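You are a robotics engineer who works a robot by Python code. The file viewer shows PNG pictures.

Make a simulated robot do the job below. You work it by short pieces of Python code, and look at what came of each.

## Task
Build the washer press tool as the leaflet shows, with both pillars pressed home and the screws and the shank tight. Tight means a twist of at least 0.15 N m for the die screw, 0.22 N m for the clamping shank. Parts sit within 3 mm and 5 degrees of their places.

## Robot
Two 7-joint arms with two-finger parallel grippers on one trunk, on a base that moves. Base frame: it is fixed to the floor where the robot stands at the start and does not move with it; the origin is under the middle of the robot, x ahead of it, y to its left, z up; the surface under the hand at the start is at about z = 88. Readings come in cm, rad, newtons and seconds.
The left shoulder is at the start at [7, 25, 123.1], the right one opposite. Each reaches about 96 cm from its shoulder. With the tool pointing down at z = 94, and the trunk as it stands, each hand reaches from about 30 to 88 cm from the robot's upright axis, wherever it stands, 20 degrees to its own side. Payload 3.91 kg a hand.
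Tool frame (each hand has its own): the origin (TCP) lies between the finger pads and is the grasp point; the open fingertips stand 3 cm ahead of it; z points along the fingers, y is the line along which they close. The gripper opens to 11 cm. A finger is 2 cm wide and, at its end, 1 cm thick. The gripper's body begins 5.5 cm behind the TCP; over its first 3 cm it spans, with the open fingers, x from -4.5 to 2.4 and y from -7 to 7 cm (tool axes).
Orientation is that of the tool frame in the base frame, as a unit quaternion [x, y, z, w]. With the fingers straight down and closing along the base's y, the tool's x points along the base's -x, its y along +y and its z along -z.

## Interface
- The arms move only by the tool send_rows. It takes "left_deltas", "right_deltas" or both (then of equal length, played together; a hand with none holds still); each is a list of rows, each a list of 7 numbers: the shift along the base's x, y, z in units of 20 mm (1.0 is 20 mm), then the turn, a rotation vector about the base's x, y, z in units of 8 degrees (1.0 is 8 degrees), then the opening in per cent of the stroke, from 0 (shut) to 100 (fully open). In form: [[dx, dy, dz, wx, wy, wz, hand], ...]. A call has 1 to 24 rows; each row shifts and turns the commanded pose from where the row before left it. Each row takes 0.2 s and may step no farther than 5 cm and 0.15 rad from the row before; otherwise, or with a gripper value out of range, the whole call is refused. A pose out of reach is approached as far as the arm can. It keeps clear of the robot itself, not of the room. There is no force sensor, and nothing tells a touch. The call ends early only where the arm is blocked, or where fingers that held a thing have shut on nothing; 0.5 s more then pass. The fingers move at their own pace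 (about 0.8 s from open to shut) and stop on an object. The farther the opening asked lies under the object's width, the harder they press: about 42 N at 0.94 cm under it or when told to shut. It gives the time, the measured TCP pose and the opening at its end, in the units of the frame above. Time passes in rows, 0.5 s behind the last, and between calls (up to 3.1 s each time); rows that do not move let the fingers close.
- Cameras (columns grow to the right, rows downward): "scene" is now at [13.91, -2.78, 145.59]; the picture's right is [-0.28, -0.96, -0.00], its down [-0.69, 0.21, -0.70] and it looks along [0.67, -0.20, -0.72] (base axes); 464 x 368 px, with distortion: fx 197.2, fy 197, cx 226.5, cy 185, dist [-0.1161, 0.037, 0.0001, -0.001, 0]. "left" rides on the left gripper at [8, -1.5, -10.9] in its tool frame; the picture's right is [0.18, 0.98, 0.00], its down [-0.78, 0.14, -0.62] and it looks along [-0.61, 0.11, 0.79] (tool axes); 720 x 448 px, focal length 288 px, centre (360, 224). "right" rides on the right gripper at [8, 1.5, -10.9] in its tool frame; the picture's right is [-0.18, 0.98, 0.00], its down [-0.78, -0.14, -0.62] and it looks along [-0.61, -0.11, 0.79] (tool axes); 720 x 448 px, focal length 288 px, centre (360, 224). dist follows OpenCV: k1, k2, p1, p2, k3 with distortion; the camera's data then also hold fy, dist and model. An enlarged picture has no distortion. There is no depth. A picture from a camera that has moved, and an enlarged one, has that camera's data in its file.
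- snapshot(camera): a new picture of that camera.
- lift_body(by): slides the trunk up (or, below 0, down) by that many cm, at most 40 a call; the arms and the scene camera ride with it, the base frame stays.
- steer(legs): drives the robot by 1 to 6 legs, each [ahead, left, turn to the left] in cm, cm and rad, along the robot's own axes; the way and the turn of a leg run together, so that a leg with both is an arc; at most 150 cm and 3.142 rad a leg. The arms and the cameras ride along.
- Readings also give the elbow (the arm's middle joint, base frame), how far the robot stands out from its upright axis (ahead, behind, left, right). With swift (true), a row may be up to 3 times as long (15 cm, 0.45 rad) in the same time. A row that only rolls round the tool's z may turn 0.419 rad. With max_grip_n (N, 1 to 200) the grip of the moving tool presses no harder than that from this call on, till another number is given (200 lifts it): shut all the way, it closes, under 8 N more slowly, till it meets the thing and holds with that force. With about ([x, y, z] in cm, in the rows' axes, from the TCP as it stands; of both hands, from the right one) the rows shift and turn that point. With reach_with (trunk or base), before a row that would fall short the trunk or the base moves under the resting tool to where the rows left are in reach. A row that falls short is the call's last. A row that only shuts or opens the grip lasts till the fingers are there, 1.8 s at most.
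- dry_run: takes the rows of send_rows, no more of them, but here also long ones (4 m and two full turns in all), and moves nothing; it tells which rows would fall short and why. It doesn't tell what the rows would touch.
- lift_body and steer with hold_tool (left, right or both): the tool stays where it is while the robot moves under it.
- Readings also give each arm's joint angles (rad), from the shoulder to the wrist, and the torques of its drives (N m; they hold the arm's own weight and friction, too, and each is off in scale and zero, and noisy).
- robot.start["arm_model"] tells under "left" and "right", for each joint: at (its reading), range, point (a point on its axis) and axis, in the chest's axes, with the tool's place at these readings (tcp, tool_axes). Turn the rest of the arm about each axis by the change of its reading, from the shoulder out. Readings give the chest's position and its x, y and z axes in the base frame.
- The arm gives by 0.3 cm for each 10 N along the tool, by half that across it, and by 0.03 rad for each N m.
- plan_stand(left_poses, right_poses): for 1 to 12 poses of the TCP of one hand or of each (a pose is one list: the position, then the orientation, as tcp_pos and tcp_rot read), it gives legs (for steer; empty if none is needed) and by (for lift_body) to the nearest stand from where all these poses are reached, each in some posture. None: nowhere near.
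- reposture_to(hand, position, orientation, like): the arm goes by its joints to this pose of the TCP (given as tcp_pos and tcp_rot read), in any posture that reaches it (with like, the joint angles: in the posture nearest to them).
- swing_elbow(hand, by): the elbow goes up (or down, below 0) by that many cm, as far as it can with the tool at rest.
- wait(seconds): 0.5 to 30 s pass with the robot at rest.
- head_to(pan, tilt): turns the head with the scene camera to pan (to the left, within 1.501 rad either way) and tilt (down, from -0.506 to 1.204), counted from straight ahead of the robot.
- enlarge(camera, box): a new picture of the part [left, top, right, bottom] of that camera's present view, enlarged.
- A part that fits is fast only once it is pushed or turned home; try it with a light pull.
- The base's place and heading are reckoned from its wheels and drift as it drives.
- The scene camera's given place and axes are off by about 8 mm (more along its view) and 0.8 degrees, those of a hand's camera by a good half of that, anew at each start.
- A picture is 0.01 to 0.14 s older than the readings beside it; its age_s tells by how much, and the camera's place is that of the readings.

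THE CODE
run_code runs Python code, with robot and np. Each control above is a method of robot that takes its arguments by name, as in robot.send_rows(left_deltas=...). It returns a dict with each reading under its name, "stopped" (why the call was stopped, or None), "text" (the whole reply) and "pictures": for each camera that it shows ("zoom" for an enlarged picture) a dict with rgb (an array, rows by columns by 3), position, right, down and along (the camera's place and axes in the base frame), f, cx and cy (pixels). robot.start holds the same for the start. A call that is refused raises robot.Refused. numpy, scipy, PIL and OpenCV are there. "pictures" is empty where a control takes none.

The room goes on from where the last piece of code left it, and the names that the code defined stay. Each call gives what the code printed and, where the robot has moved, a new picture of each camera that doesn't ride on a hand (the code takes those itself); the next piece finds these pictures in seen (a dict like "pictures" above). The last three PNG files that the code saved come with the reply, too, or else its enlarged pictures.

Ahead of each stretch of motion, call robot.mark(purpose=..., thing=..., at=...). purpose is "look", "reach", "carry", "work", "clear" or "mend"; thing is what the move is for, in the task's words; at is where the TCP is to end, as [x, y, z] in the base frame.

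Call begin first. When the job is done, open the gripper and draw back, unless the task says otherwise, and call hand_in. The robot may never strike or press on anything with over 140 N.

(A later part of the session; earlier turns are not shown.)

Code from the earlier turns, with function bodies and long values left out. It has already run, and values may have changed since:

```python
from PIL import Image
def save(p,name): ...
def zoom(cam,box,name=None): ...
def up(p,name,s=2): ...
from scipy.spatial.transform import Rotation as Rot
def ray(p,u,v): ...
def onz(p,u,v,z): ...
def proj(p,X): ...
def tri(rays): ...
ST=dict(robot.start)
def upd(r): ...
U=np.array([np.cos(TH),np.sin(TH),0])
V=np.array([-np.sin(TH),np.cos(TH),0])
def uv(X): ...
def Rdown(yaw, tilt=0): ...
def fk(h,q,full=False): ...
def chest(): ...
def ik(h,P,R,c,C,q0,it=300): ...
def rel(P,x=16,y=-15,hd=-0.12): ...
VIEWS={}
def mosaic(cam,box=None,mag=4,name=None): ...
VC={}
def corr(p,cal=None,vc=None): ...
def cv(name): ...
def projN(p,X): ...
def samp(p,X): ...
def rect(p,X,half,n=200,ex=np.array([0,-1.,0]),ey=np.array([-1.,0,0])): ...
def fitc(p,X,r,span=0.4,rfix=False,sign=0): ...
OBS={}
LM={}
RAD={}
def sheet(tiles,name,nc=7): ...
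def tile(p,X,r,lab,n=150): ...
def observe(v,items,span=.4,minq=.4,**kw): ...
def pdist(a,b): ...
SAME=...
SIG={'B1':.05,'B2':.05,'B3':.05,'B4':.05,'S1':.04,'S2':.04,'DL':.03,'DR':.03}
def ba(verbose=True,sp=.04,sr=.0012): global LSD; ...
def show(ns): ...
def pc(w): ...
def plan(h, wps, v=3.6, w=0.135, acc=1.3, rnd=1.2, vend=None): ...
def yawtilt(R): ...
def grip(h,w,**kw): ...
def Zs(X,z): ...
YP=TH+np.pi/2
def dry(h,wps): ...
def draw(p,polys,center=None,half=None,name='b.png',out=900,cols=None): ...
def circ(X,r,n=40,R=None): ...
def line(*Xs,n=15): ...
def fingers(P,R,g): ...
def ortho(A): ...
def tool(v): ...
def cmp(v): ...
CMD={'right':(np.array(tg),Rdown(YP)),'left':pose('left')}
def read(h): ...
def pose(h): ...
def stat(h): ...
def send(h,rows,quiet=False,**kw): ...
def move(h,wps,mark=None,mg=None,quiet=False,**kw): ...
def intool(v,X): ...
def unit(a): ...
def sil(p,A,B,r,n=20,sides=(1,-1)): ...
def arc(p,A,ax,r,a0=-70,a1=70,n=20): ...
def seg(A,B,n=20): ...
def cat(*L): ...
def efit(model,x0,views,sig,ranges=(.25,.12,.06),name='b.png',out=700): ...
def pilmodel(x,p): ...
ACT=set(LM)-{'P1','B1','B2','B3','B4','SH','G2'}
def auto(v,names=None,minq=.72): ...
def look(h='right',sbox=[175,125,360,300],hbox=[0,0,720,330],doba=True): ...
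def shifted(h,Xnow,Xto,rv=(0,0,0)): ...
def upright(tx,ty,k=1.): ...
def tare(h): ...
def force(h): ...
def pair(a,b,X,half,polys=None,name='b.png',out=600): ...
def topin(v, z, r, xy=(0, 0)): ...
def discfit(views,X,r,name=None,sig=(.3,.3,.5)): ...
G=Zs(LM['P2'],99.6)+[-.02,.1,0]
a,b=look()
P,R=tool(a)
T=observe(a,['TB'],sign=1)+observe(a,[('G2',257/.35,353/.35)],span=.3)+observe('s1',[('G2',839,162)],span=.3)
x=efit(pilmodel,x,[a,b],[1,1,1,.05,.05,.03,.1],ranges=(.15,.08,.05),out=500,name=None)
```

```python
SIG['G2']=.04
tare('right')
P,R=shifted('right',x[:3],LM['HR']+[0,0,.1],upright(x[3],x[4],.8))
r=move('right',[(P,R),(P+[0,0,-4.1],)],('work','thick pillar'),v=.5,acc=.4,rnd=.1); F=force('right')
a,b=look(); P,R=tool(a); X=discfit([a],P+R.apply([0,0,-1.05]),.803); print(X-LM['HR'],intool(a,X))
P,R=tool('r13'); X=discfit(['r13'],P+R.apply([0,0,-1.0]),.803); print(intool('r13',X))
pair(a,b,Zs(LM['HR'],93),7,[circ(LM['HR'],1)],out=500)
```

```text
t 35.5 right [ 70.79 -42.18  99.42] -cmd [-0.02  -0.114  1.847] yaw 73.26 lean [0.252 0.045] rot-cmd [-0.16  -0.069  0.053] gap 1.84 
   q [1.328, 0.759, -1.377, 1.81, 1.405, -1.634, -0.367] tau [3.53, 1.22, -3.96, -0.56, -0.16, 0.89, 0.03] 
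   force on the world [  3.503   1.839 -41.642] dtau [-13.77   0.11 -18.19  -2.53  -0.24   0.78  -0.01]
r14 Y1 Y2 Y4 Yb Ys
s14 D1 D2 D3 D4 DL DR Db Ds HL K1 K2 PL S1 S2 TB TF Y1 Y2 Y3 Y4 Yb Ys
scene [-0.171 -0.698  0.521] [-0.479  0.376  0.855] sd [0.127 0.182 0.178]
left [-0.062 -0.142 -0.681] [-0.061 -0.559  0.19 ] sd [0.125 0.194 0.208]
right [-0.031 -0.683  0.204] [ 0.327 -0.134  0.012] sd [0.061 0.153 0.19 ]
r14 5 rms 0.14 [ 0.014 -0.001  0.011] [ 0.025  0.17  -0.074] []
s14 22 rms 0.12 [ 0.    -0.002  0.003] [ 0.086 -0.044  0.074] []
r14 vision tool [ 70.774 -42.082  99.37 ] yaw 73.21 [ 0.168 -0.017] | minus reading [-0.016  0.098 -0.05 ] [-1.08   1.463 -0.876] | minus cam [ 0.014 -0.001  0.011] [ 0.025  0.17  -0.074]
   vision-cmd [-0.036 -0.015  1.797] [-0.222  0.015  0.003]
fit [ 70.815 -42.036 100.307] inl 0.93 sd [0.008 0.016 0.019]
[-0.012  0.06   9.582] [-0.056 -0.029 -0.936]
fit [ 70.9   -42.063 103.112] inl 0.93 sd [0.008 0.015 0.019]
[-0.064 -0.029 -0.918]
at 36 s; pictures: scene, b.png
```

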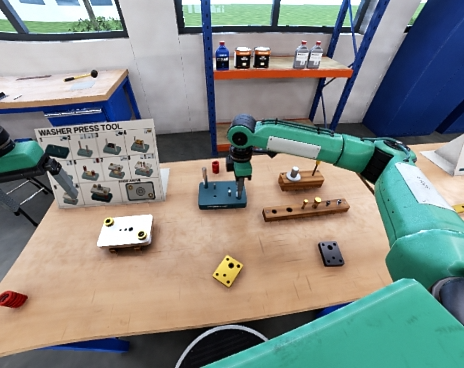

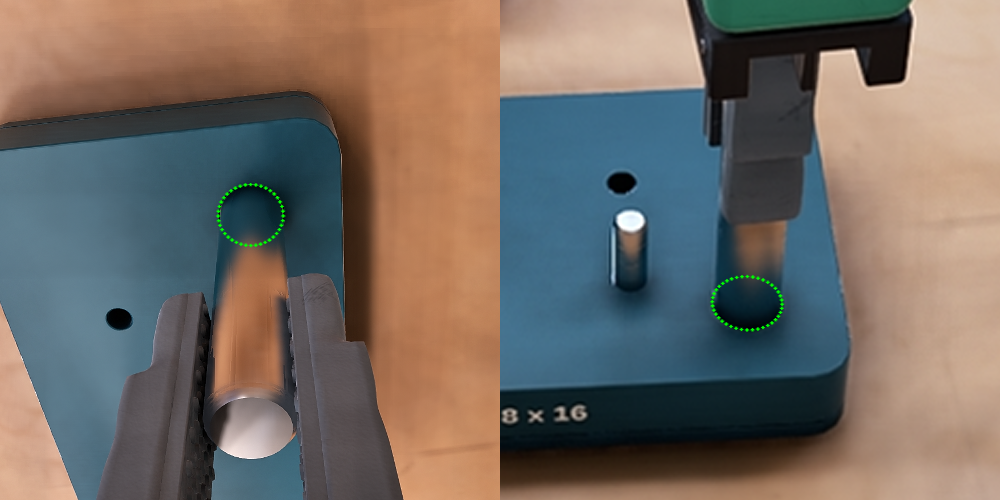

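```python
r=move('right',[(Zs(CMD['right'][0],99.85),)],('work','thick pillar'),v=.8,acc=.5); F=force('right')
a,b=look(); T=observe(a,['TB'],sign=1); ba([a],.06,.0012); P,R=tool(a); X=discfit([a],P+R.apply([0,0,-.95]),.803); print(X-LM['HR'],intool(a,X))
show(['Db','Ds','D1','D2','D3','D4','Yb','Ys','Y1','Y2','Y3','Y4','HL','HR','DL','DR','TF','TB'])
def frame(c_,big,small):
    C=np.mean([LM[n] for n in c_],0); e=np.mean([LM[n] for n in big],0)-np.mean([LM[n] for n in small],0); e[2]=0; e=unit(e); return C,e,np.cross([0,0,1],e)
for fr,ns in [(frame(['TF','TB'],['DR','TB'],['DL','TF']),['HL','HR','DL','DR','TF','TB']),(frame(['D1','D2','D3','D4'],['D1','D2'],['D3','D4']),['D1','D2','D3','D4','Db','Ds']),(frame(['Y1','Y2','Y3','Y4'],['Y1','Y2'],['Y3','Y4']),['Y1','Y2','Y3','Y4','Yb','Ys']),(frame(['Tm'],['Tb'],['Ts']),['UL','UR','Tb','Ts'])]:
    C,e,g=fr; print(C,np.degrees(np.arctan2(e[1],e[0])),{n:(round(float((LM[n]-C)@e),2),round(float((LM[n]-C)@g),2)) for n in ns})
ims=[]
for fr in [frame(['D1','D2','D3','D4'],['D1','D2'],['D3','D4']),frame(['Y1','Y2','Y3','Y4'],['Y1','Y2'],['Y3','Y4'])]:
    C,e,g=fr; ims.append(rect(cv('s1'),C,5,501,e,-g))
Image.fromarray(np.hstack(ims)).save('a.png')
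```

```text
t 36.7 right [ 70.8  -42.19  99.43] -cmd [-0.01  -0.124 -0.42 ] yaw 73.26 lean [0.092 0.068] rot-cmd [-0.137  0.091  0.054] gap 1.84 
   q [1.346, 0.768, -1.395, 1.826, 1.415, -1.625, -0.356] tau [20.83, 3.1, 19.11, 1.92, -0.13, 0.02, 0.07] 
   force on the world [ 0.608 -1.405 10.422] dtau [ 3.53  1.99  4.88 -0.05 -0.21 -0.09  0.03]
r15 Y1 Y2 Y4 Yb Ys
s15 D1 D2 D3 D4 DL DR Db Ds HL HR K1 K2 PL S1 S2 TB TF Y1 Y2 Y3 Y4 Yb Ys
scene [-0.168 -0.7    0.517] [-0.481  0.374  0.857] sd [0.125 0.181 0.178]
left [-0.061 -0.141 -0.682] [-0.06  -0.559  0.192] sd [0.124 0.194 0.208]
right [-0.033 -0.683  0.204] [ 0.326 -0.132  0.014] sd [0.061 0.153 0.19 ]
r15 5 rms 0.12 [ 0.015 -0.002  0.005] [0.062 0.094 0.002] []
s15 23 rms 0.17 [-0.02   0.004  0.013] [ 0.059  0.04  -0.027] []
r15 vision tool [ 70.788 -42.09   99.367] yaw 73.24 [0.102 0.044] | minus reading [-0.012  0.1   -0.063] [-0.424 -0.184 -0.283] | minus cam [ 0.015 -0.002  0.005] [0.062 0.094 0.002]
   vision-cmd [-0.022 -0.023 -0.483] [-0.161  0.081  0.038]
scene [-0.177 -0.699  0.516] [-0.481  0.38   0.854] sd [0.125 0.181 0.178]
left [-0.057 -0.143 -0.679] [-0.06  -0.562  0.189] sd [0.124 0.194 0.208]
right [-0.035 -0.68   0.202] [ 0.329 -0.133  0.011] sd [0.061 0.152 0.19 ]
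r15 6 rms 0.12 [ 0.027 -0.004  0.023] [-0.116 -0.167  0.335] []
fit [ 70.846 -42.045 100.323] inl 0.95 sd [0.008 0.016 0.019]
[0.017 0.052 9.6  ] [-0.058 -0.033 -0.938]
Db [ 41.393 -59.252  89.744] uv [ 56.748 -44.764] r 0.825 sd [0.183 0.641 0.916]
Ds [ 38.308 -57.849  89.744] uv [ 53.39  -44.312] r 0.429 sd [0.137 0.618 0.916]
D1 [ 43.079 -57.943  89.744] uv [ 57.984 -43.023] r 0.437 sd [0.208 0.62  0.916]
D2 [ 41.52  -61.388  89.744] uv [ 57.487 -46.772] r 0.511 sd [0.185 0.675 0.916]
D3 [ 36.623 -59.159  89.744] uv [ 52.155 -46.054] r 0.438 sd [0.114 0.639 0.916]
D4 [ 38.184 -55.714  89.744] uv [ 52.654 -42.304] r 0.413 sd [0.135 0.584 0.916]
Yb [ 49.849 -29.209  88.927] uv [ 56.162 -13.559] r 0.832 sd [0.062 0.059 0.24 ]
Ys [ 48.046 -26.331  88.926] uv [ 53.605 -11.325] r 0.431 sd [0.063 0.06  0.24 ]
Y1 [ 51.99  -29.05   88.929] uv [ 58.167 -12.788] r 0.440 sd [0.062 0.059 0.24 ]
Y2 [ 48.773 -31.064  88.928] uv [ 55.668 -15.646] r 0.517 sd [0.061 0.058 0.24 ]
Y3 [ 45.907 -26.491  88.928] uv [ 51.603 -12.096] r 0.440 sd [0.063 0.06  0.241]
Y4 [ 49.124 -24.477  88.925] uv [54.101 -9.239] r 0.414 sd [0.065 0.062 0.24 ]
HL [ 80.75  -33.066  90.722] uv [86.86  -8.323] r 0.848 sd [0.074 0.073 0.241]
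HR [ 70.829 -42.097  90.722] uv [ 79.972 -19.835] r 0.991 sd [0.065 0.063 0.241]
DL [ 78.52  -35.744  93.238] uv [ 85.499 -11.531] r 0.285 sd [0.071 0.07  0.24 ]
DR [ 73.034 -39.41   93.239] uv [ 81.306 -16.626] r 0.407 sd [0.067 0.065 0.24 ]
TF [ 74.98  -34.382  90.72 ] uv [ 81.716 -11.25 ] r 0.433 sd [0.069 0.067 0.241]
TB [ 76.588 -40.784  90.723] uv [ 85.106 -16.914] r 0.431 sd [0.07  0.068 0.241]
[ 75.784 -37.583  90.721] -111.06568766046918 {'HL': (-6.0, 3.01), 'HR': (5.99, -3.0), 'DL': (-2.7, 1.89), 'DR': (2.69, -1.91), 'TF': (-2.7, -1.9), 'TB': (2.7, 1.9)}
[ 39.852 -58.551  89.744] -24.475586168774136 {'D1': (2.69, 1.89), 'D2': (2.69, -1.89), 'D3': (-2.69, -1.89), 'D4': (-2.69, 1.89), 'Db': (1.69, 0.0), 'Ds': (-1.7, -0.0)}
[ 48.949 -27.77   88.928] -57.91694523689727 {'Y1': (2.7, 1.9), 'Y2': (2.7, -1.9), 'Y3': (-2.7, -1.9), 'Y4': (-2.7, 1.9), 'Yb': (1.7, -0.0), 'Ys': (-1.7, 0.0)}
[72.712 -2.542 91.911] -107.15234573917702 {'UL': (-5.99, 3.0), 'UR': (5.98, -2.99), 'Tb': (1.7, 0.0), 'Ts': (-1.7, 0.0)}
at 37 s; pictures: scene, a.png
```

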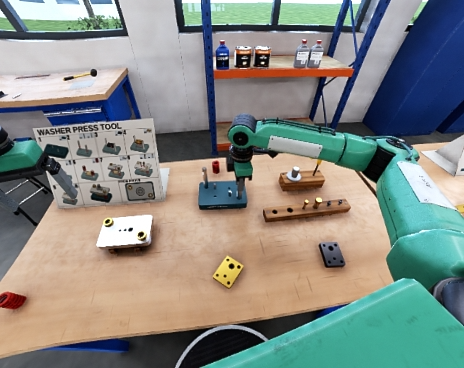

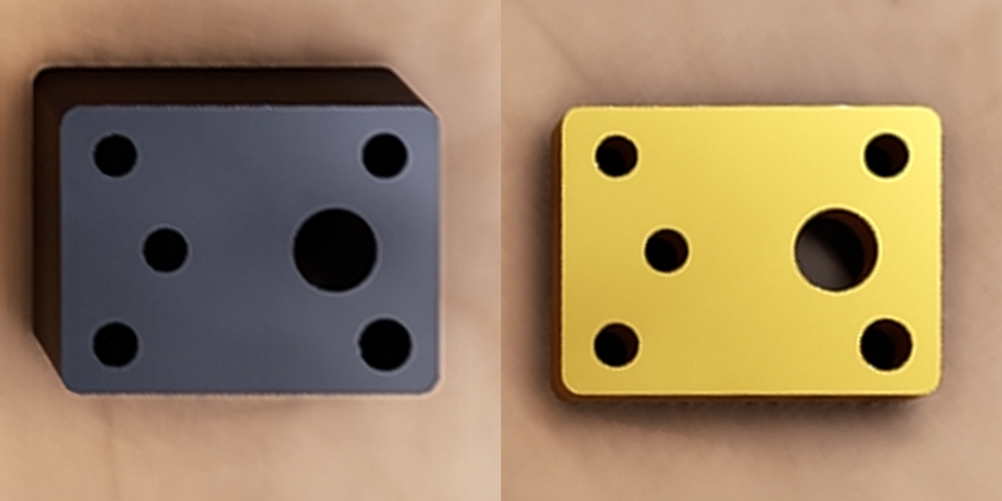

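```python
def yaw_for(e): return np.arctan2(-e[1],-e[0])
def mk(purpose,thing,h='right',at=None): robot.mark(purpose=purpose,thing=thing,at=[float(a) for a in (CMD[h][0] if at is None else at)])
C,e,g=frame(['D1','D2','D3','D4'],['D1','D2'],['D3','D4']); Rg=Rdown(yaw_for(e)); G=Zs(C+.2*e,88.13+3+.35)
P=CMD['right'][0]
wps=[(P-4.5*V+[0,0,.5],Rdown(YP),5),(Zs(G,98),Rg,8),(G,)]
dry('right',wps)
mk('clear','thick pillar'); r=grip('right',4.4,quiet=True)
r=move('right',wps,('reach','die plate'),rnd=1.5,vend=.6)
LM['PR']=Zs(LM['HR'],100.3); RAD['PR']=.803; ACT.add('PR'); ACT.add('SH')
a,b=look(); C,e,g=frame(['D1','D2','D3','D4'],['D1','D2'],['D3','D4']); print(intool(a,C),tool(a)[1].inv().apply(e)); up(VIEWS[a],'a.png',.35)
for n,m in(('PL','HL'),('PR','HR')):
    print(n,tri([ray(cv(b),*OBS[(b,n)][0]),(LM[m],np.array([0,0,1.]))]))
```

```text
right hand would fall short: row 2 (row 2: joint 4 at its end (1 is at the shoulder); short by 0.7 cm and 0.035 rad; another posture of the arm reaches the last pose; with reach_with the robot looks for a place from which the rows are in reach)
t 42.0 right [ 40.22 -58.64  91.52] -cmd [ 0.186 -0.006  0.04 ] yaw 155.65 lean [-0.176  0.272] rot-cmd [0.272 0.175 0.126] gap 8.06 
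   q [1.089, 1.686, -1.614, 2.463, 1.185, -1.21, -1.988] tau [3.34, 10.85, 8.14, 2.7, 0.21, 0.08, 0.05] 
r16 
s16 DL DR HL HR K1 K2 PL PR S1 SH TB TF Y1 Y2 Y3 Y4 Yb Ys
scene [-0.176 -0.7    0.514] [-0.482  0.379  0.854] sd [0.123 0.181 0.178]
left [-0.056 -0.144 -0.682] [-0.063 -0.559  0.191] sd [0.124 0.193 0.208]
right [-0.035 -0.681  0.203] [ 0.329 -0.132  0.011] sd [0.061 0.152 0.19 ]
s16 18 rms 0.22 [-0.01   0.005  0.013] [0.027 0.077 0.029] []
r16 vision tool [ 40.136 -58.635  91.532] yaw 155.70 [-0.161  0.162] | minus reading [-0.084  0.005  0.012] [-1.927 -0.264  0.828] | minus cam [0. 0. 0.] [0. 0. 0.]
   vision-cmd [ 0.102 -0.001  0.052] [0.162 0.16  0.173]
[-0.291  0.038  1.783] [ 1.     0.003 -0.004]
PL (array([ 80.751, -33.065, 100.292]), [0.0, 0.0])
PR (array([ 70.831, -42.095, 100.315]), [0.003, 0.003])
at 42 s; pictures: scene, a.png
```

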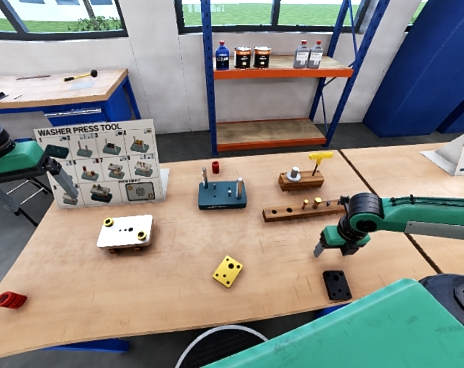

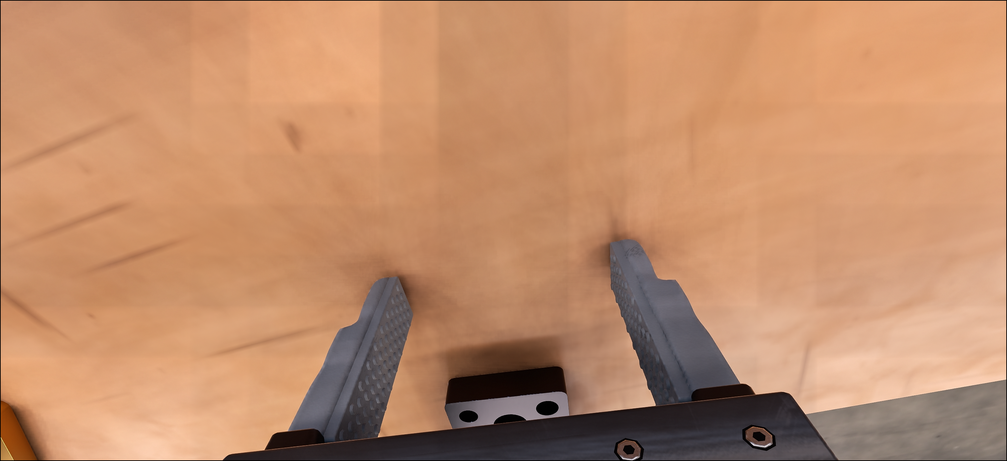

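```python
p=mosaic('scene',[85,140,420,330],6,'s16b'); up(p,'a.png',.7)
print(r['text'])
```

```text
t: 42.0
left_tcp_pos: [68.95, 6.1, 118.16]
left_tcp_rot: [0.059, 0.998, 0.001, -0.001]
left_finger_gap: 11.0
left_joint angles: [1.785, 0.991, -1.443, 2.005, -1.332, 1.798, -2.093]
left_joint torques: [20.06, -0.62, 9.24, -2.62, 0.04, 0.12, 0.05]
left_elbow: [52.73, 38.51, 128.48]
right_tcp_pos: [40.22, -58.64, 91.52]
right_tcp_rot: [0.978, -0.211, -0.002, -0.002]
right_finger_gap: 8.06
right_joint angles: [1.089, 1.686, -1.614, 2.463, 1.185, -1.21, -1.988]
right_joint torques: [3.34, 10.85, 8.14, 2.7, 0.21, 0.08, 0.05]
right_elbow: [13.14, -80.4, 124.72]
right joints allow a turn about the tool's z of: [4.887, -1.047]
trunk travel left (down, up): [-66.7, 27.3]
robot x, y, heading: [16.05, -14.96, -0.12]
stands out: [55.2, 29.0, 64.8, 72.4]
chest position: [16.58, -15.16, 123.18]
chest axes: [[0.9931, -0.1175, -0.0025], [0.1175, 0.9931, 0.0005], [0.0024, -0.0007, 1.0]]
head pan, tilt: [-0.29, 0.798]
at 42 s; pictures: a.png
```

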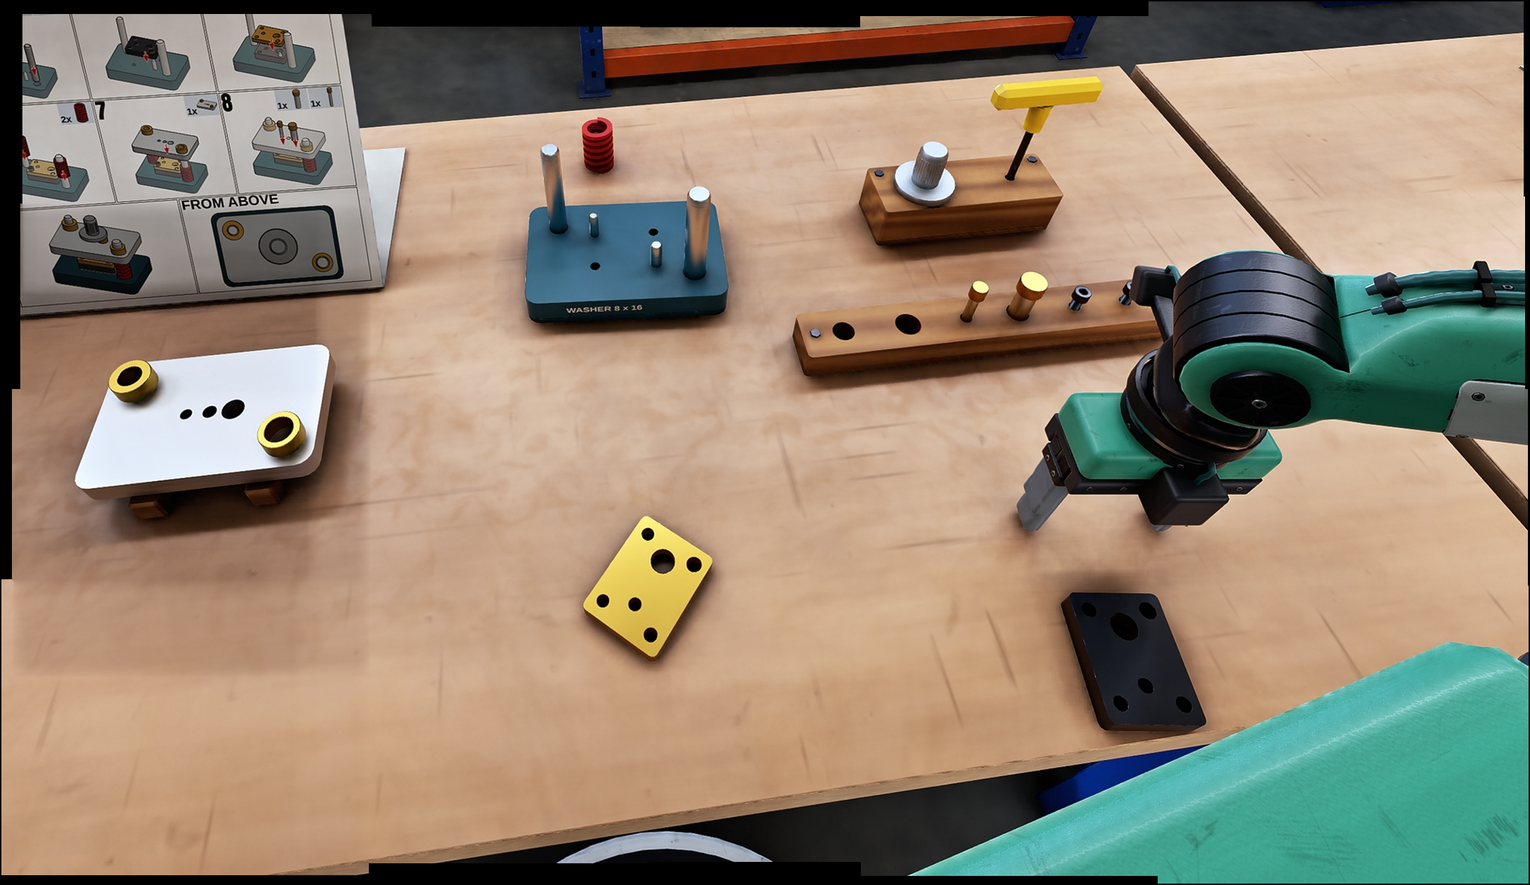

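```python
DN=['D1','D2','D3','D4','Db','Ds']; ACT-=set(DN)
auto('s16b')
k=1/.7
T=observe('s16b',[(n,u*k,v*k,89.73,rr) for n,u,v,rr in [('E1',1088,610,.44),('E2',1147,610,.51),('E3',1183,704,.44),('E4',1120,703,.42),('Eb',1124,626,.83),('Es',1145,685,.43)]],sign=1)
sheet(T,'a.png'); SAME.append(['E1','E2','E3','E4','Eb','Es']); ba(['s16b'],.06,.0012)
C,e,g=frame(['E1','E2','E3','E4'],['E1','E2'],['E3','E4']); print(C,uv(C),np.degrees(np.arctan2(e[1],e[0])),{n:(round(float((LM[n]-C)@e),2),round(float((LM[n]-C)@g),2)) for n in SAME[-1]})
c,Cc=chest(); Rg=Rdown(yaw_for(e))
for dz in (8,10,12,14):
    print('dz',dz)
    for n,P,R,q0 in [('die',Zs(C+.3*e,91.5),Rg,ST['right_joint angles']),('die up',Zs(C+.3*e,93.5),Rg,ST['right_joint angles']),('spr2',[90,-40.7,93.5],Rdown(YP),[1.2,.5,-1.3,1.4,1.3,-1.6,-.4]),('yel',[49,-27.8,91.3],Rdown(2.1),[1.0,.7,-1.3,2.2,1.2,-1.7,-.4])]:
        q,er=ik('right',P,R,c+[0,0,dz],Cc,q0); print('  ',n,q,round(er,2))
    q,er=ik('left',[80.8,-33,100],Rdown(-1),c+[0,0,dz],Cc,ST['left_joint angles']); print('   left',q,round(er,2))
dry('right',[(Zs(C+.3*e,91.5),Rg)])
print(robot.plan_stand(right_poses=[[float(a) for a in np.r_[Zs(C+.3*e,z),Rg.as_quat()]] for z in(91.5,93.5)])['text'])
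```

```text
s16b DL DR HR K1 K2 PL PR S1 SH TB TF Tb Tm Ts UL UR Y1 Y2 Y3 Y4 Yb Ys
scene [-0.194 -0.679  0.514] [-0.469  0.393  0.847] sd [0.121 0.179 0.177]
left [-0.069 -0.141 -0.686] [-0.062 -0.548  0.199] sd [0.122 0.192 0.205]
right [-0.034 -0.683  0.205] [ 0.33  -0.132  0.01 ] sd [0.061 0.152 0.189]
s16b 28 rms 0.24 [-0.007  0.02   0.007] [-0.181  0.158 -0.136] []
[ 32.12  -53.543  89.73 ] [ 46.221 -41.978  89.73 ] -25.35778747751861 {'E1': (2.68, 1.89), 'E2': (2.69, -1.89), 'E3': (-2.68, -1.89), 'E4': (-2.69, 1.89), 'Eb': (1.69, 0.0), 'Es': (-1.7, 0.0)}
dz 8
   die [ 0.882  1.595 -1.87   2.513  0.689 -1.05  -1.642] 0.5
   die up [ 0.909  1.64  -1.844  2.513  0.742 -1.077 -1.678] 2.69
   spr2 [ 1.221  0.271 -1.348  0.818  1.241 -1.431 -0.864] 0.0
   yel [ 0.889  0.602 -1.546  2.224  0.904 -1.617 -0.62 ] 0.0
   left [ 1.409 -0.069 -1.653  0.963 -1.664  1.423 -2.978] 0.0
dz 10
   die [ 0.856  1.553 -1.891  2.479  0.642 -1.024 -1.609] 0.0
   die up [ 0.882  1.595 -1.87   2.513  0.689 -1.05  -1.642] 0.5
   spr2 [ 1.2    0.253 -1.353  0.776  1.235 -1.399 -0.883] 0.0
   yel [ 0.864  0.601 -1.567  2.189  0.867 -1.583 -0.636] 0.0
   left [ 1.382 -0.078 -1.665  0.94  -1.678  1.398 -2.988] 0.0
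dz 12
   die [ 0.83   1.511 -1.908  2.434  0.6   -0.998 -1.578] 0.0
   die up [ 0.856  1.553 -1.891  2.479  0.642 -1.024 -1.609] 0.0
   spr2 [ 1.18   0.232 -1.357  0.728  1.23  -1.366 -0.905] 0.0
   yel [ 0.84   0.599 -1.586  2.153  0.832 -1.548 -0.651] 0.0
   left [ 1.354 -0.088 -1.676  0.912 -1.691  1.374 -3.001] 0.0
dz 14
   die [ 0.805  1.469 -1.921  2.387  0.563 -0.973 -1.548] 0.0
   die up [ 0.83   1.511 -1.908  2.434  0.6   -0.998 -1.578] 0.0
   spr2 [ 1.161  0.206 -1.361  0.671  1.226 -1.332 -0.932] 0.0
   yel [ 0.817  0.595 -1.604  2.114  0.801 -1.513 -0.666] 0.0
   left [ 1.355 -0.104 -1.749  0.879 -1.641  1.317 -3.002] 0.21
right hand would fall short: row 1 (row 1: joint 4 at its end (1 is at the shoulder); short by 7.1 cm and 0.0 rad; the last pose is in reach with the trunk moved by 10.0 cm; with reach_with the robot looks for a place from which the rows are in reach)
legs: []
by: 20.0
at 42 s; pictures: scene, a.png
```

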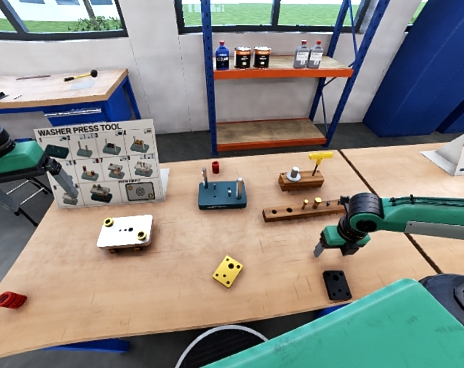

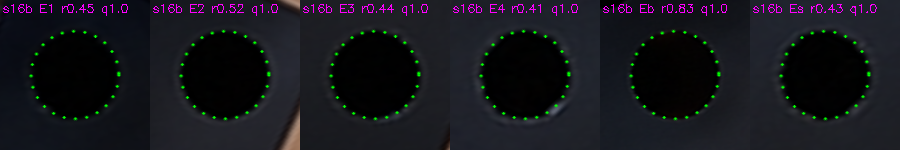

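```python
G=Zs(C+.3*e,91.45)
mk('reach','die plate',at=G)
r=upd(robot.lift_body(by=12,hold_tool='both')); stat('right'); print(ST['chest position'],ST['left_tcp_pos'])
ACT|=set(SAME[-1])
a,b=look(sbox=[175,130,380,330]); up(VIEWS[a],'a.png',.35)
C,e,g=frame(['E1','E2','E3','E4'],['E1','E2'],['E3','E4']); print(C,intool(a,C))
wps=[(Zs(C+6*e,91.9),Rg,8.4),(G,)]; dry('right',wps)
```

```text
t 44.3 right [ 40.14 -58.66  91.42] -cmd [ 0.106 -0.026 -0.06 ] yaw 155.63 lean [-0.312  0.185] rot-cmd [0.185 0.312 0.102] gap 8.06 
   q [0.894, 1.494, -1.752, 2.267, 0.902, -0.99, -1.852] tau [4.9, 15.62, 7.49, 4.61, 0.14, -0.02, 0.0] 
[16.6, -15.19, 135.25] [68.84, 6.07, 118.09]
r17 E1 E2
s17 DL DR E1 E2 E3 E4 Eb Es HL HR K1 K2 PL PR S1 SH TB TF Y1 Y2 Y3 Y4 Yb Ys
scene [-0.164 -0.73   0.506] [-0.503  0.426  0.874] sd [0.116 0.176 0.175]
left [-0.109 -0.116 -0.676] [-0.053 -0.578  0.236] sd [0.119 0.191 0.204]
right [-0.055 -0.737  0.17 ] [ 0.34  -0.158  0.05 ] sd [0.053 0.147 0.186]
r17 2 rms 0.19 [ 0.048  0.025 -0.027] [ 0.077 -0.142 -0.051] []
s17 24 rms 0.23 [-0.029  0.019  0.018] [-0.219  0.023  0.203] []
r17 vision tool [ 40.164 -58.568  91.434] yaw 155.61 [-0.297  0.066] | minus reading [0.024 0.092 0.014] [-2.074 -0.262 -0.336] | minus cam [ 0.048  0.025 -0.027] [ 0.077 -0.142 -0.051]
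   vision-cmd [ 0.13   0.066 -0.046] [0.066 0.297 0.082]
[ 32.086 -53.687  89.602] [-9.363 -1.111  1.879]
every row is in reach
at 44 s; pictures: scene, a.png
```

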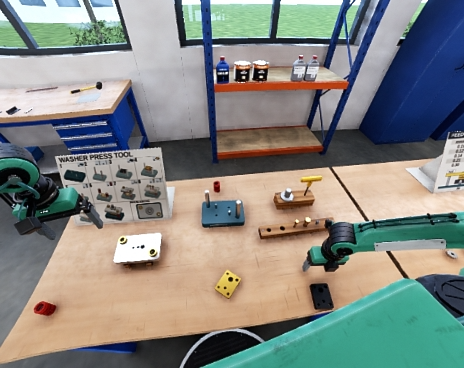

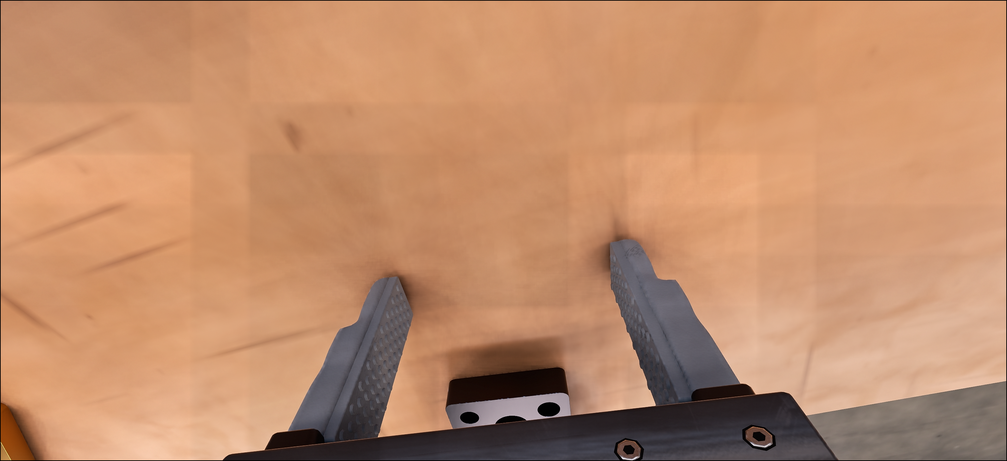

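```python
Rg=Rdown(yaw_for(e)); G=Zs(C+.2*e,91.35)-[.08,.04,0]
r=move('right',[(Zs(C+6*e,91.8),Rg,8.4),(G,None,7.6)],('reach','die plate'),v=2,acc=.8,rnd=.7)
a,b=look(sbox=[175,130,380,330]); up(VIEWS[a],'a.png',.35)
C,e,g=frame(['E1','E2','E3','E4'],['E1','E2'],['E3','E4']); print(C,intool(a,C),tool(a)[1].inv().apply(e))
```

```text
t 46.4 right [ 32.45 -53.81  91.33] -cmd [ 0.264  0.002 -0.02 ] yaw 154.71 lean [0.249 0.062] rot-cmd [ 0.062 -0.249  0.01 ] gap 7.76 
   q [0.747, 1.513, -1.833, 2.44, 0.581, -1.002, -1.569] tau [2.59, 16.93, 4.31, 6.16, -0.06, 0.0, 0.09] 
r18 E1 E2 E3 E4 Eb Es
s18 DL DR E4 Es HL K1 K2 PL PR S1 S2 SH TB TF Y1 Y2 Y3 Y4 Yb Ys
scene [-0.139 -0.719  0.5  ] [-0.516  0.437  0.893] sd [0.112 0.174 0.175]
left [-0.128 -0.128 -0.677] [-0.046 -0.587  0.261] sd [0.118 0.19  0.203]
right [-0.038 -0.781  0.155] [ 0.34  -0.171  0.074] sd [0.048 0.146 0.185]
r18 6 rms 0.12 [0.071 0.008 0.02 ] [ 0.062  0.1   -0.06 ] []
s18 20 rms 0.22 [-0.008  0.011 -0.002] [-0.088  0.37   0.277] []
r18 vision tool [ 32.359 -53.763  91.405] yaw 154.70 [ 0.251 -0.06 ] | minus reading [-0.091  0.047  0.075] [-2.127 -0.049 -0.156] | minus cam [0.071 0.008 0.02 ] [ 0.062  0.1   -0.06 ]
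   vision-cmd [0.172 0.049 0.055] [-0.06  -0.251  0.001]
[ 32.043 -53.722  89.547] [-0.311  0.099  1.857] [ 1.    -0.001  0.004]
at 46 s; pictures: scene, a.png
```

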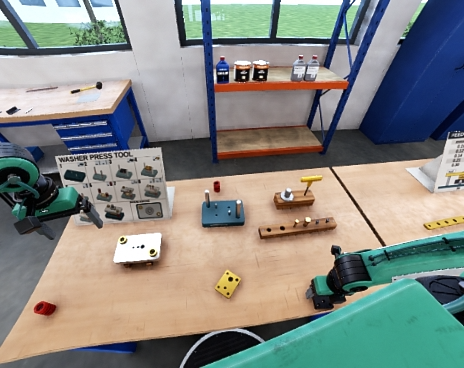

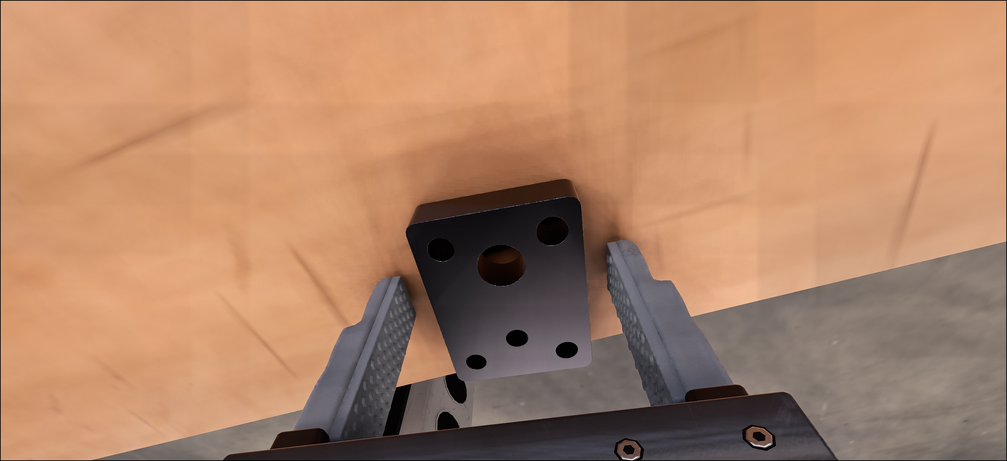

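```python
ACT-=set(['E1','E2','E3','E4','Eb','Es'])
def bframe():
    ns=['HL','HR','DL','DR','TF','TB']; M=np.array([(-6,3),(6,-3),(-2.7,1.9),(2.7,-1.9),(-2.7,-1.9),(2.7,1.9)]); X=np.array([LM[n][:2] for n in ns]); C=X.mean(0); X=X-C
    an=np.arctan2((M[:,0]*X[:,1]-M[:,1]*X[:,0]).sum(),(M*X).sum()); e=np.array([np.cos(an),np.sin(an),0]); return Zs(C,LM['TF'][2]),e,np.cross([0,0,1],e)
BC,BE,BG=bframe(); print(BC,BE,LM['DL']); RB=Rdown(yaw_for(BE))
r=grip('right',0)
P=CMD['right'][0]; zt=LM['DL'][2]+.7+3.46
wps=[(P+[0,0,1.8]+.3*U,),(P+[0,0,4.5]+9*U+3*V,Rdown(yaw_for(e)-.25)),(Zs(BC+.3*BE-11*BG,zt+.6),RB),(Zs(BC+.3*BE,zt),)]
dry('right',wps)
r=move('right',wps,('carry','die plate'),rnd=1.0,vend=.7)
a,b=look(); up(VIEWS[a],'a.png',.45); q=draw(cv(b),[BC],Zs(BC,94),10,out=700)
```

```text
[ 75.744 -37.681  90.683] [-0.361 -0.932  0.   ] [ 78.485 -35.847  93.201]
t 47.7 right [ 32.43 -53.85  91.32] -cmd [ 0.244 -0.038 -0.03 ] yaw 154.57 lean [-0.137 -0.087] rot-cmd [-0.087  0.137 -0.127] gap 5.78 
   q [0.747, 1.513, -1.831, 2.44, 0.585, -1.005, -1.571] tau [2.89, 16.18, 4.65, 5.91, -0.25, 0.09, 0.21] 
every row is in reach
t 52.8 right [ 75.67 -37.93  97.39] -cmd [0.034 0.031 0.029] yaw 69.22 lean [ 0.159 -0.029] rot-cmd [-0.03  -0.159  0.396] gap 5.78 
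   q [1.134, 0.569, -1.412, 1.541, 1.201, -1.473, -0.361] tau [19.47, 2.36, 15.19, 4.08, 0.07, 0.06, -0.06] 
r19 PR
s19 HL HR K1 K2 PL PR S1 S2 SH TF Y1 Y2 Y3 Y4 Yb Ys
scene [-0.133 -0.714  0.501] [-0.517  0.429  0.893] sd [0.109 0.173 0.175]
left [-0.123 -0.128 -0.679] [-0.047 -0.581  0.262] sd [0.117 0.19  0.203]
right [-0.041 -0.785  0.161] [ 0.336 -0.167  0.071] sd [0.048 0.145 0.185]
r19 1 rms 0.03 [ 0.004 -0.016 -0.007] [ 0.03  -0.009  0.037] []
s19 16 rms 0.27 [ 0.011  0.012 -0.012] [-0.003  0.276  0.043] []
r19 vision tool [ 75.637 -37.874  97.327] yaw 69.10 [ 0.24  -0.028] | minus reading [-0.033  0.056 -0.063] [ 0.03  -1.415 -2.133] | minus cam [ 0.004 -0.016 -0.007] [ 0.03  -0.009  0.037]
   vision-cmd [ 0.002  0.087 -0.034] [-0.029 -0.24   0.274]
at 53 s; pictures: scene, a.png, b.png
```

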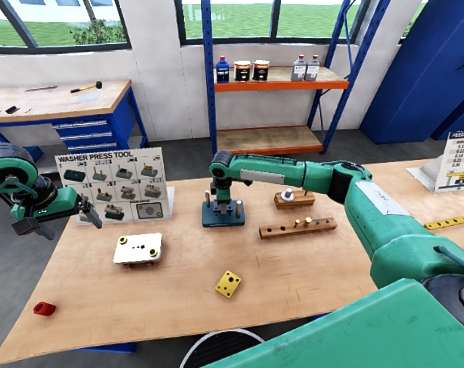

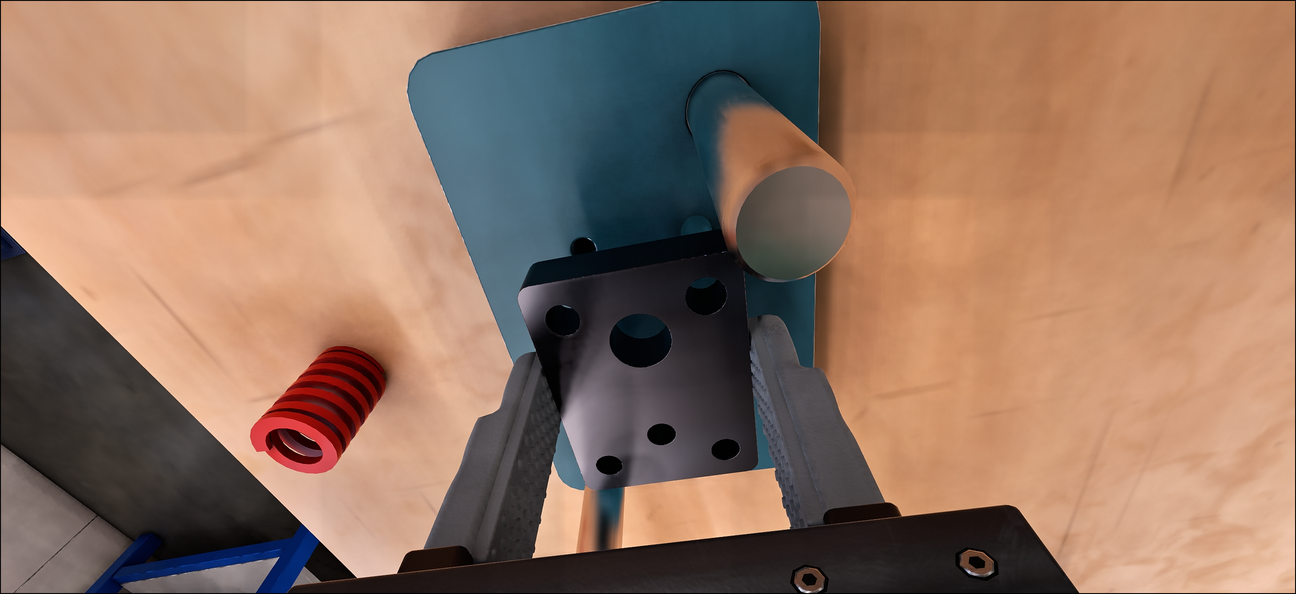

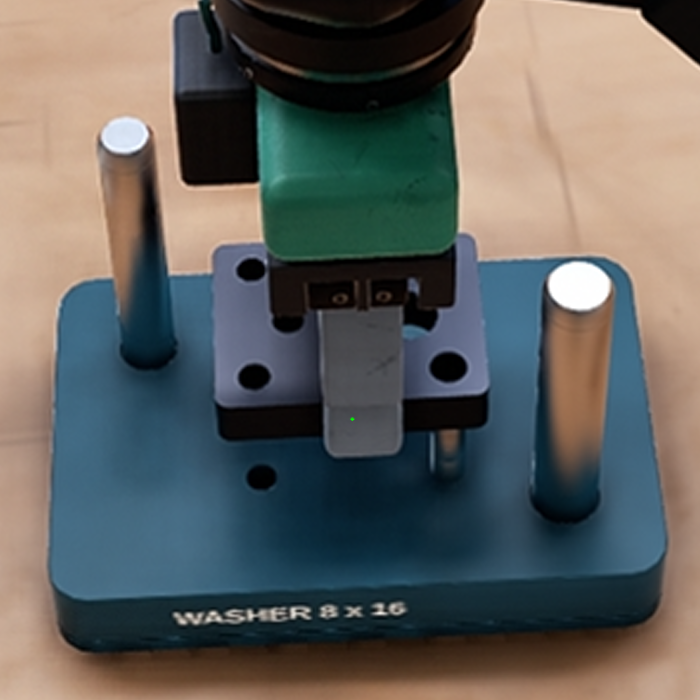

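```python
BC,BE,BG=bframe(); EZ=np.array([0,0,1.])
def B(x,y,z=0): return BC+x*BE+y*BG+z*EZ
def inB(X): d=np.array(X)-BC; return np.array([d@BE,d@BG,d[2]])
def outl(x,p): return cat(seg(B(-x[0]+1.5,-x[1]),B(x[0]-1.5,-x[1])),seg(B(-x[0]+1.5,x[1]),B(x[0]-1.5,x[1])),seg(B(x[0],-x[1]+1.5),B(x[0],x[1]-1.5)),seg(B(-x[0],-x[1]+1.5),B(-x[0],x[1]-1.5)))
HB=efit(outl,[8.4,5.5],['s1','r1','r13','r6'],[1,1],ranges=(.4,.2,.08,.05),name=None)
def circ3(X,r,a0=0,a1=350,n=24,ex=None,ey=None):
    ex=BE if ex is None else ex; ey=BG if ey is None else ey; a=np.radians(np.linspace(a0,a1,n))[:,None]; return X+r*(np.cos(a)*ex+np.sin(a)*ey),-np.sin(a)*ex+np.cos(a)*ey
def relocate(v,static,name=None,sig=(.1,.1,.1,.002,.002,.002),ranges=(.15,.08,.04)):
    o=cv(v)['position']
    def m(x,p):
        X,Tn=static(p); R=Rot.from_rotvec(x[3:]); return o+R.apply(X-o)+x[:3],R.apply(Tn)
    x=efit(m,np.zeros(6),[v],sig,ranges=ranges,name=name); Ri=Rot.from_rotvec(-x[3:]); want=o+Ri.apply(-x[:3])
    vc=VC.get(v,np.zeros(6)).copy(); vc[3:]=(Ri*Rot.from_rotvec(vc[3:])).as_rotvec(); VC[v]=vc; vc[:3]+=want-cv(v)['position']; VC[v]=vc
def st19(p): return cat(seg(B(1.5,-HB[1]),B(6.9,-HB[1])),seg(B(-.5,HB[1]),B(6.9,HB[1])),seg(B(HB[0],-1),B(HB[0],4)),circ3(B(6,-3),1.0,-30,110),circ3(B(2.7,1.9),.43,-70,70),sil(p,B(-6,3,3),B(-6,3,6),.8),circ3(LM['PR'],.803))
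relocate(a,st19,'a.png')
PH={'1':(2.7,1.9,.44),'2':(2.7,-1.9,.517),'3':(-2.7,-1.9,.44),'4':(-2.7,1.9,.417),'b':(1.7,0,.835),'s':(-1.7,0,.433)}
def pframe(x): R=Rot.from_rotvec(x[3:6]); return B(*x[:3]),R.apply(BE),R.apply(BG),R.apply(EZ)
def platemodel(x,p):
    C,e,g,n=pframe(x); ks='1234bs' if p['cam']!='scene' else '234'
    return cat(*[circ3(C+PH[k][0]*e+PH[k][1]*g,PH[k][2],ex=e,ey=g) for k in ks])
P,R=tool(a); x=efit(platemodel,list(inB(P+R.apply([-.31,0,1.86])))+[0,0,0],[a,b],[1,1,1,.1,.1,.1],ranges=(.2,.1,.05),out=500)
C,e,g,n=pframe(x); print('bottom centre in base',inB(C-1.6*n),'rot deg',np.degrees(x[3:]),'in tool',intool(a,C)); print(inB(LM['PR']),inB(LM['DL']),inB(LM['DR']))
x1=efit(platemodel,x,[a],[1,1,1,.1,.1,.1],ranges=(.1,.05),name=None)
```

```text
fit [8.748 5.758] inl 0.94 sd [0.002 0.002]
fit [ 0.025 -0.029  0.033  0.003  0.005  0.002] inl 0.87 sd [0.004 0.005 0.005 0.    0.    0.   ]
fit [-0.023  0.046  4.763 -0.008 -0.008  0.003] inl 0.96 sd [0.003 0.002 0.005 0.001 0.001 0.001]
bottom centre in base [-0.016  0.063  3.163] rot deg [-0.454 -0.474  0.186] in tool [-0.239 -0.017  1.86 ]
[ 5.989 -3.062  9.678] [-2.7    1.893  2.519] [ 2.698 -1.907  2.521]
fit [-0.033  0.047  4.746 -0.007 -0.011  0.003] inl 0.94 sd [0.006 0.002 0.009 0.001 0.002 0.001]
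at 53 s; pictures: a.png, b.png
```

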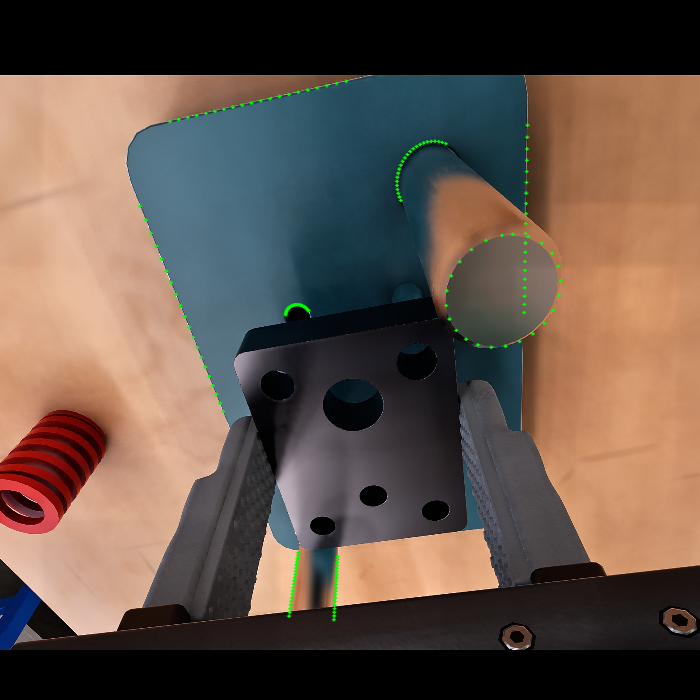

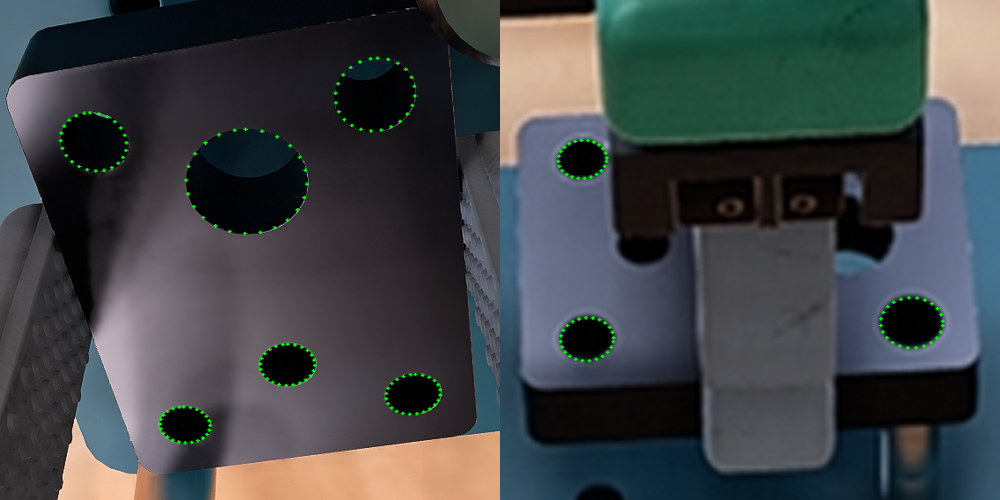

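```python
tare('right')
P,R=shifted('right',C-1.6*n,B(0,0,2.7),-.6*x[3:])
r=move('right',[(P,R),(P+[0,0,-1.0],)],('carry','die plate'),v=.4,acc=.4,rnd=.08); F=force('right')
lag=read('right')[0][2]-CMD['right'][0][2]
if lag<.3 and F[2]>-8:
    r=move('right',[(CMD['right'][0]+[0,0,-2.05],)],('carry','die plate'),v=.6,acc=.4); F=force('right')
a,b=look(); pair(a,b,B(0,0,2),7,out=550)
P,R=tool(a); x=efit(platemodel,list(inB(P+R.apply([-.24,0,1.86])))+[0,0,0],[a,b],[1,1,1,.1,.1,.1],ranges=(.2,.1,.05),name=None)
```

```text
t 54.1 right [ 75.82 -37.79  95.95] -cmd [0.232 0.179 0.052] yaw 68.97 lean [-0.289  0.219] rot-cmd [-0.053  0.004  0.255] gap 5.78 
   q [1.115, 0.557, -1.417, 1.513, 1.196, -1.457, -0.375] tau [19.08, 1.04, 14.18, 4.4, 0.28, 0.2, 0.06] 
   force on the world [-0.346  1.419 -1.677] dtau [-0.39 -1.32 -1.01  0.32  0.21  0.14  0.12]
t 55.3 right [ 75.7  -37.8   94.19] -cmd [0.112 0.169 0.342] yaw 69.06 lean [-0.159  0.029] rot-cmd [-0.242 -0.126  0.349] gap 5.78 
   q [1.093, 0.548, -1.424, 1.489, 1.175, -1.429, -0.384] tau [15.59, 2.38, 10.88, 3.65, 0.13, 0.45, 0.14] 
   force on the world [  0.88    1.623 -10.279] dtau [-3.88  0.02 -4.31 -0.43  0.06  0.39  0.2 ]
r20 DL DR PR
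s20 DL DR HL HR K1 K2 PL PR S1 S2 Y1 Y2 Y3 Y4 Yb Ys
scene [-0.144 -0.706  0.494] [-0.515  0.424  0.888] sd [0.105 0.173 0.174]
left [-0.105 -0.134 -0.68 ] [-0.053 -0.574  0.256] sd [0.116 0.19  0.203]
right [-0.049 -0.794  0.172] [ 0.318 -0.16   0.065] sd [0.047 0.145 0.185]
r20 3 rms 0.32 [-0.04  -0.092 -0.02 ] [-0.015 -0.269 -0.239] []
s20 16 rms 0.28 [ 0.024  0.003 -0.017] [-0.02   0.23   0.154] []
r20 vision tool [ 75.629 -37.881  94.18 ] yaw 69.24 [-0.085  0.062] | minus reading [-0.071 -0.081 -0.01 ] [ 0.581 -1.304  3.147] | minus cam [-0.04  -0.092 -0.02 ] [-0.015 -0.269 -0.239]
   vision-cmd [0.041 0.088 0.332] [-0.209 -0.201  0.529]
fit [-0.022 -0.017  1.616 -0.003 -0.001  0.006] inl 0.87 sd [0.004 0.002 0.006 0.001 0.002 0.001]
at 55 s; pictures: scene, b.png
```

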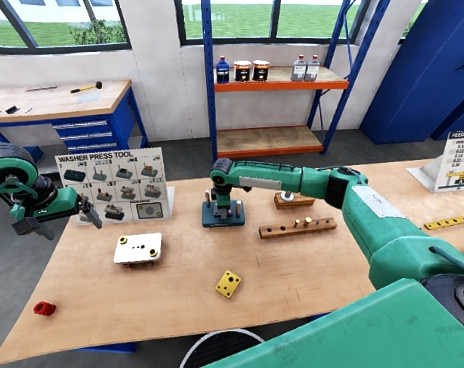

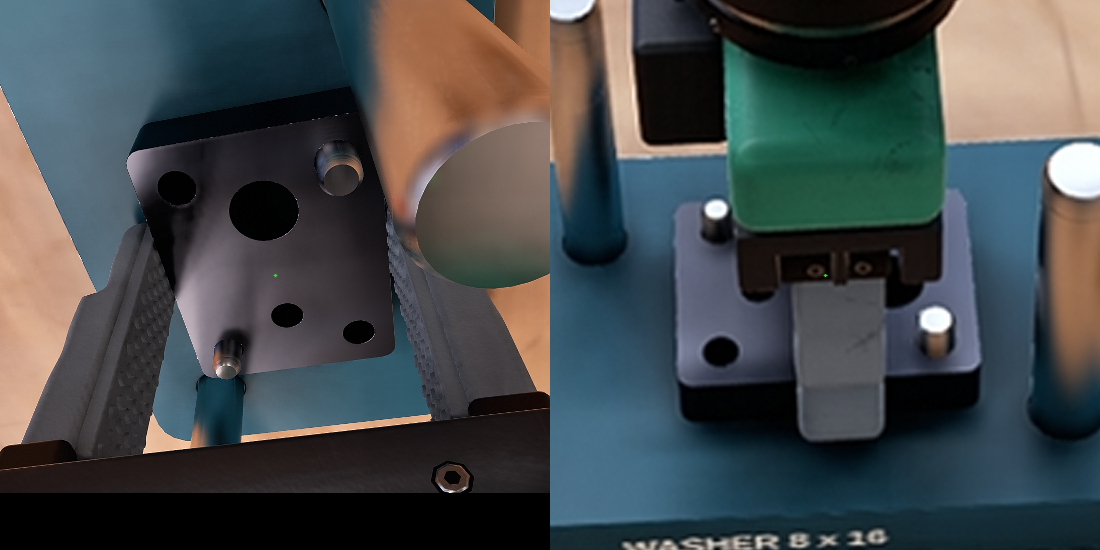

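```python
ACT-={'TF','TB'}
YN=['Y1','Y2','Y3','Y4']; C,e,g=frame(YN,['Y1','Y2'],['Y3','Y4']); Rg=Rdown(yaw_for(e)); G=C+.1*e+[0,0,2.33]; print(C)
P=CMD['right'][0]
wps=[(Zs(P,97.6),),(Zs(P-9*BG,97.6),RB),(Zs(G,95.5),Rg,7.8),(G,)]
dry('right',wps)
mk('clear','die plate'); r=grip('right',7.4,quiet=True)
r=move('right',wps,('reach','stripper plate'),rnd=1.0,vend=.6)
a,b=look(); C,e,g=frame(YN,['Y1','Y2'],['Y3','Y4']); print(intool(a,C),tool(a)[1].inv().apply(e)); up(VIEWS[a],'a.png',.35)
```

```text
[ 48.908 -27.819  88.877]
every row is in reach
t 59.4 right [ 49.05 -27.74  91.28] -cmd [0.089 0.164 0.073] yaw 121.85 lean [ 0.2   -0.111] rot-cmd [-0.111 -0.2   -0.172] gap 7.71 
   q [0.983, 0.586, -1.742, 2.164, 0.876, -1.463, -0.585] tau [11.76, 2.03, 8.97, 5.93, 0.06, 0.17, 0.0] 
r21 Y1 Y2 Y3 Y4 Yb Ys
s21 DL DR HL HR K1 PL PR SH Y3 Y4 Ys
scene [-0.144 -0.704  0.489] [-0.524  0.423  0.891] sd [0.101 0.172 0.174]
left [-0.101 -0.138 -0.684] [-0.048 -0.572  0.261] sd [0.114 0.189 0.203]
right [-0.037 -0.801  0.174] [ 0.316 -0.157  0.073] sd [0.044 0.145 0.185]
r21 6 rms 0.05 [ 0.001 -0.038 -0.014] [-0.02   0.023 -0.011] []
s21 11 rms 1.92 [ 0.018  0.008 -0.017] [0.001 0.23  0.103] [('K1', 8.3)]
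r21 vision tool [ 48.972 -27.831  91.313] yaw 122.01 [ 0.107 -0.058] | minus reading [-0.078 -0.091  0.033] [0.924 1.641 2.797] | minus cam [ 0.001 -0.038 -0.014] [-0.02   0.023 -0.011]
   vision-cmd [0.011 0.073 0.106] [-0.058 -0.107 -0.012]
[-0.061  0.058  2.436] [ 1.    -0.     0.002]
at 59 s; pictures: scene, a.png
```

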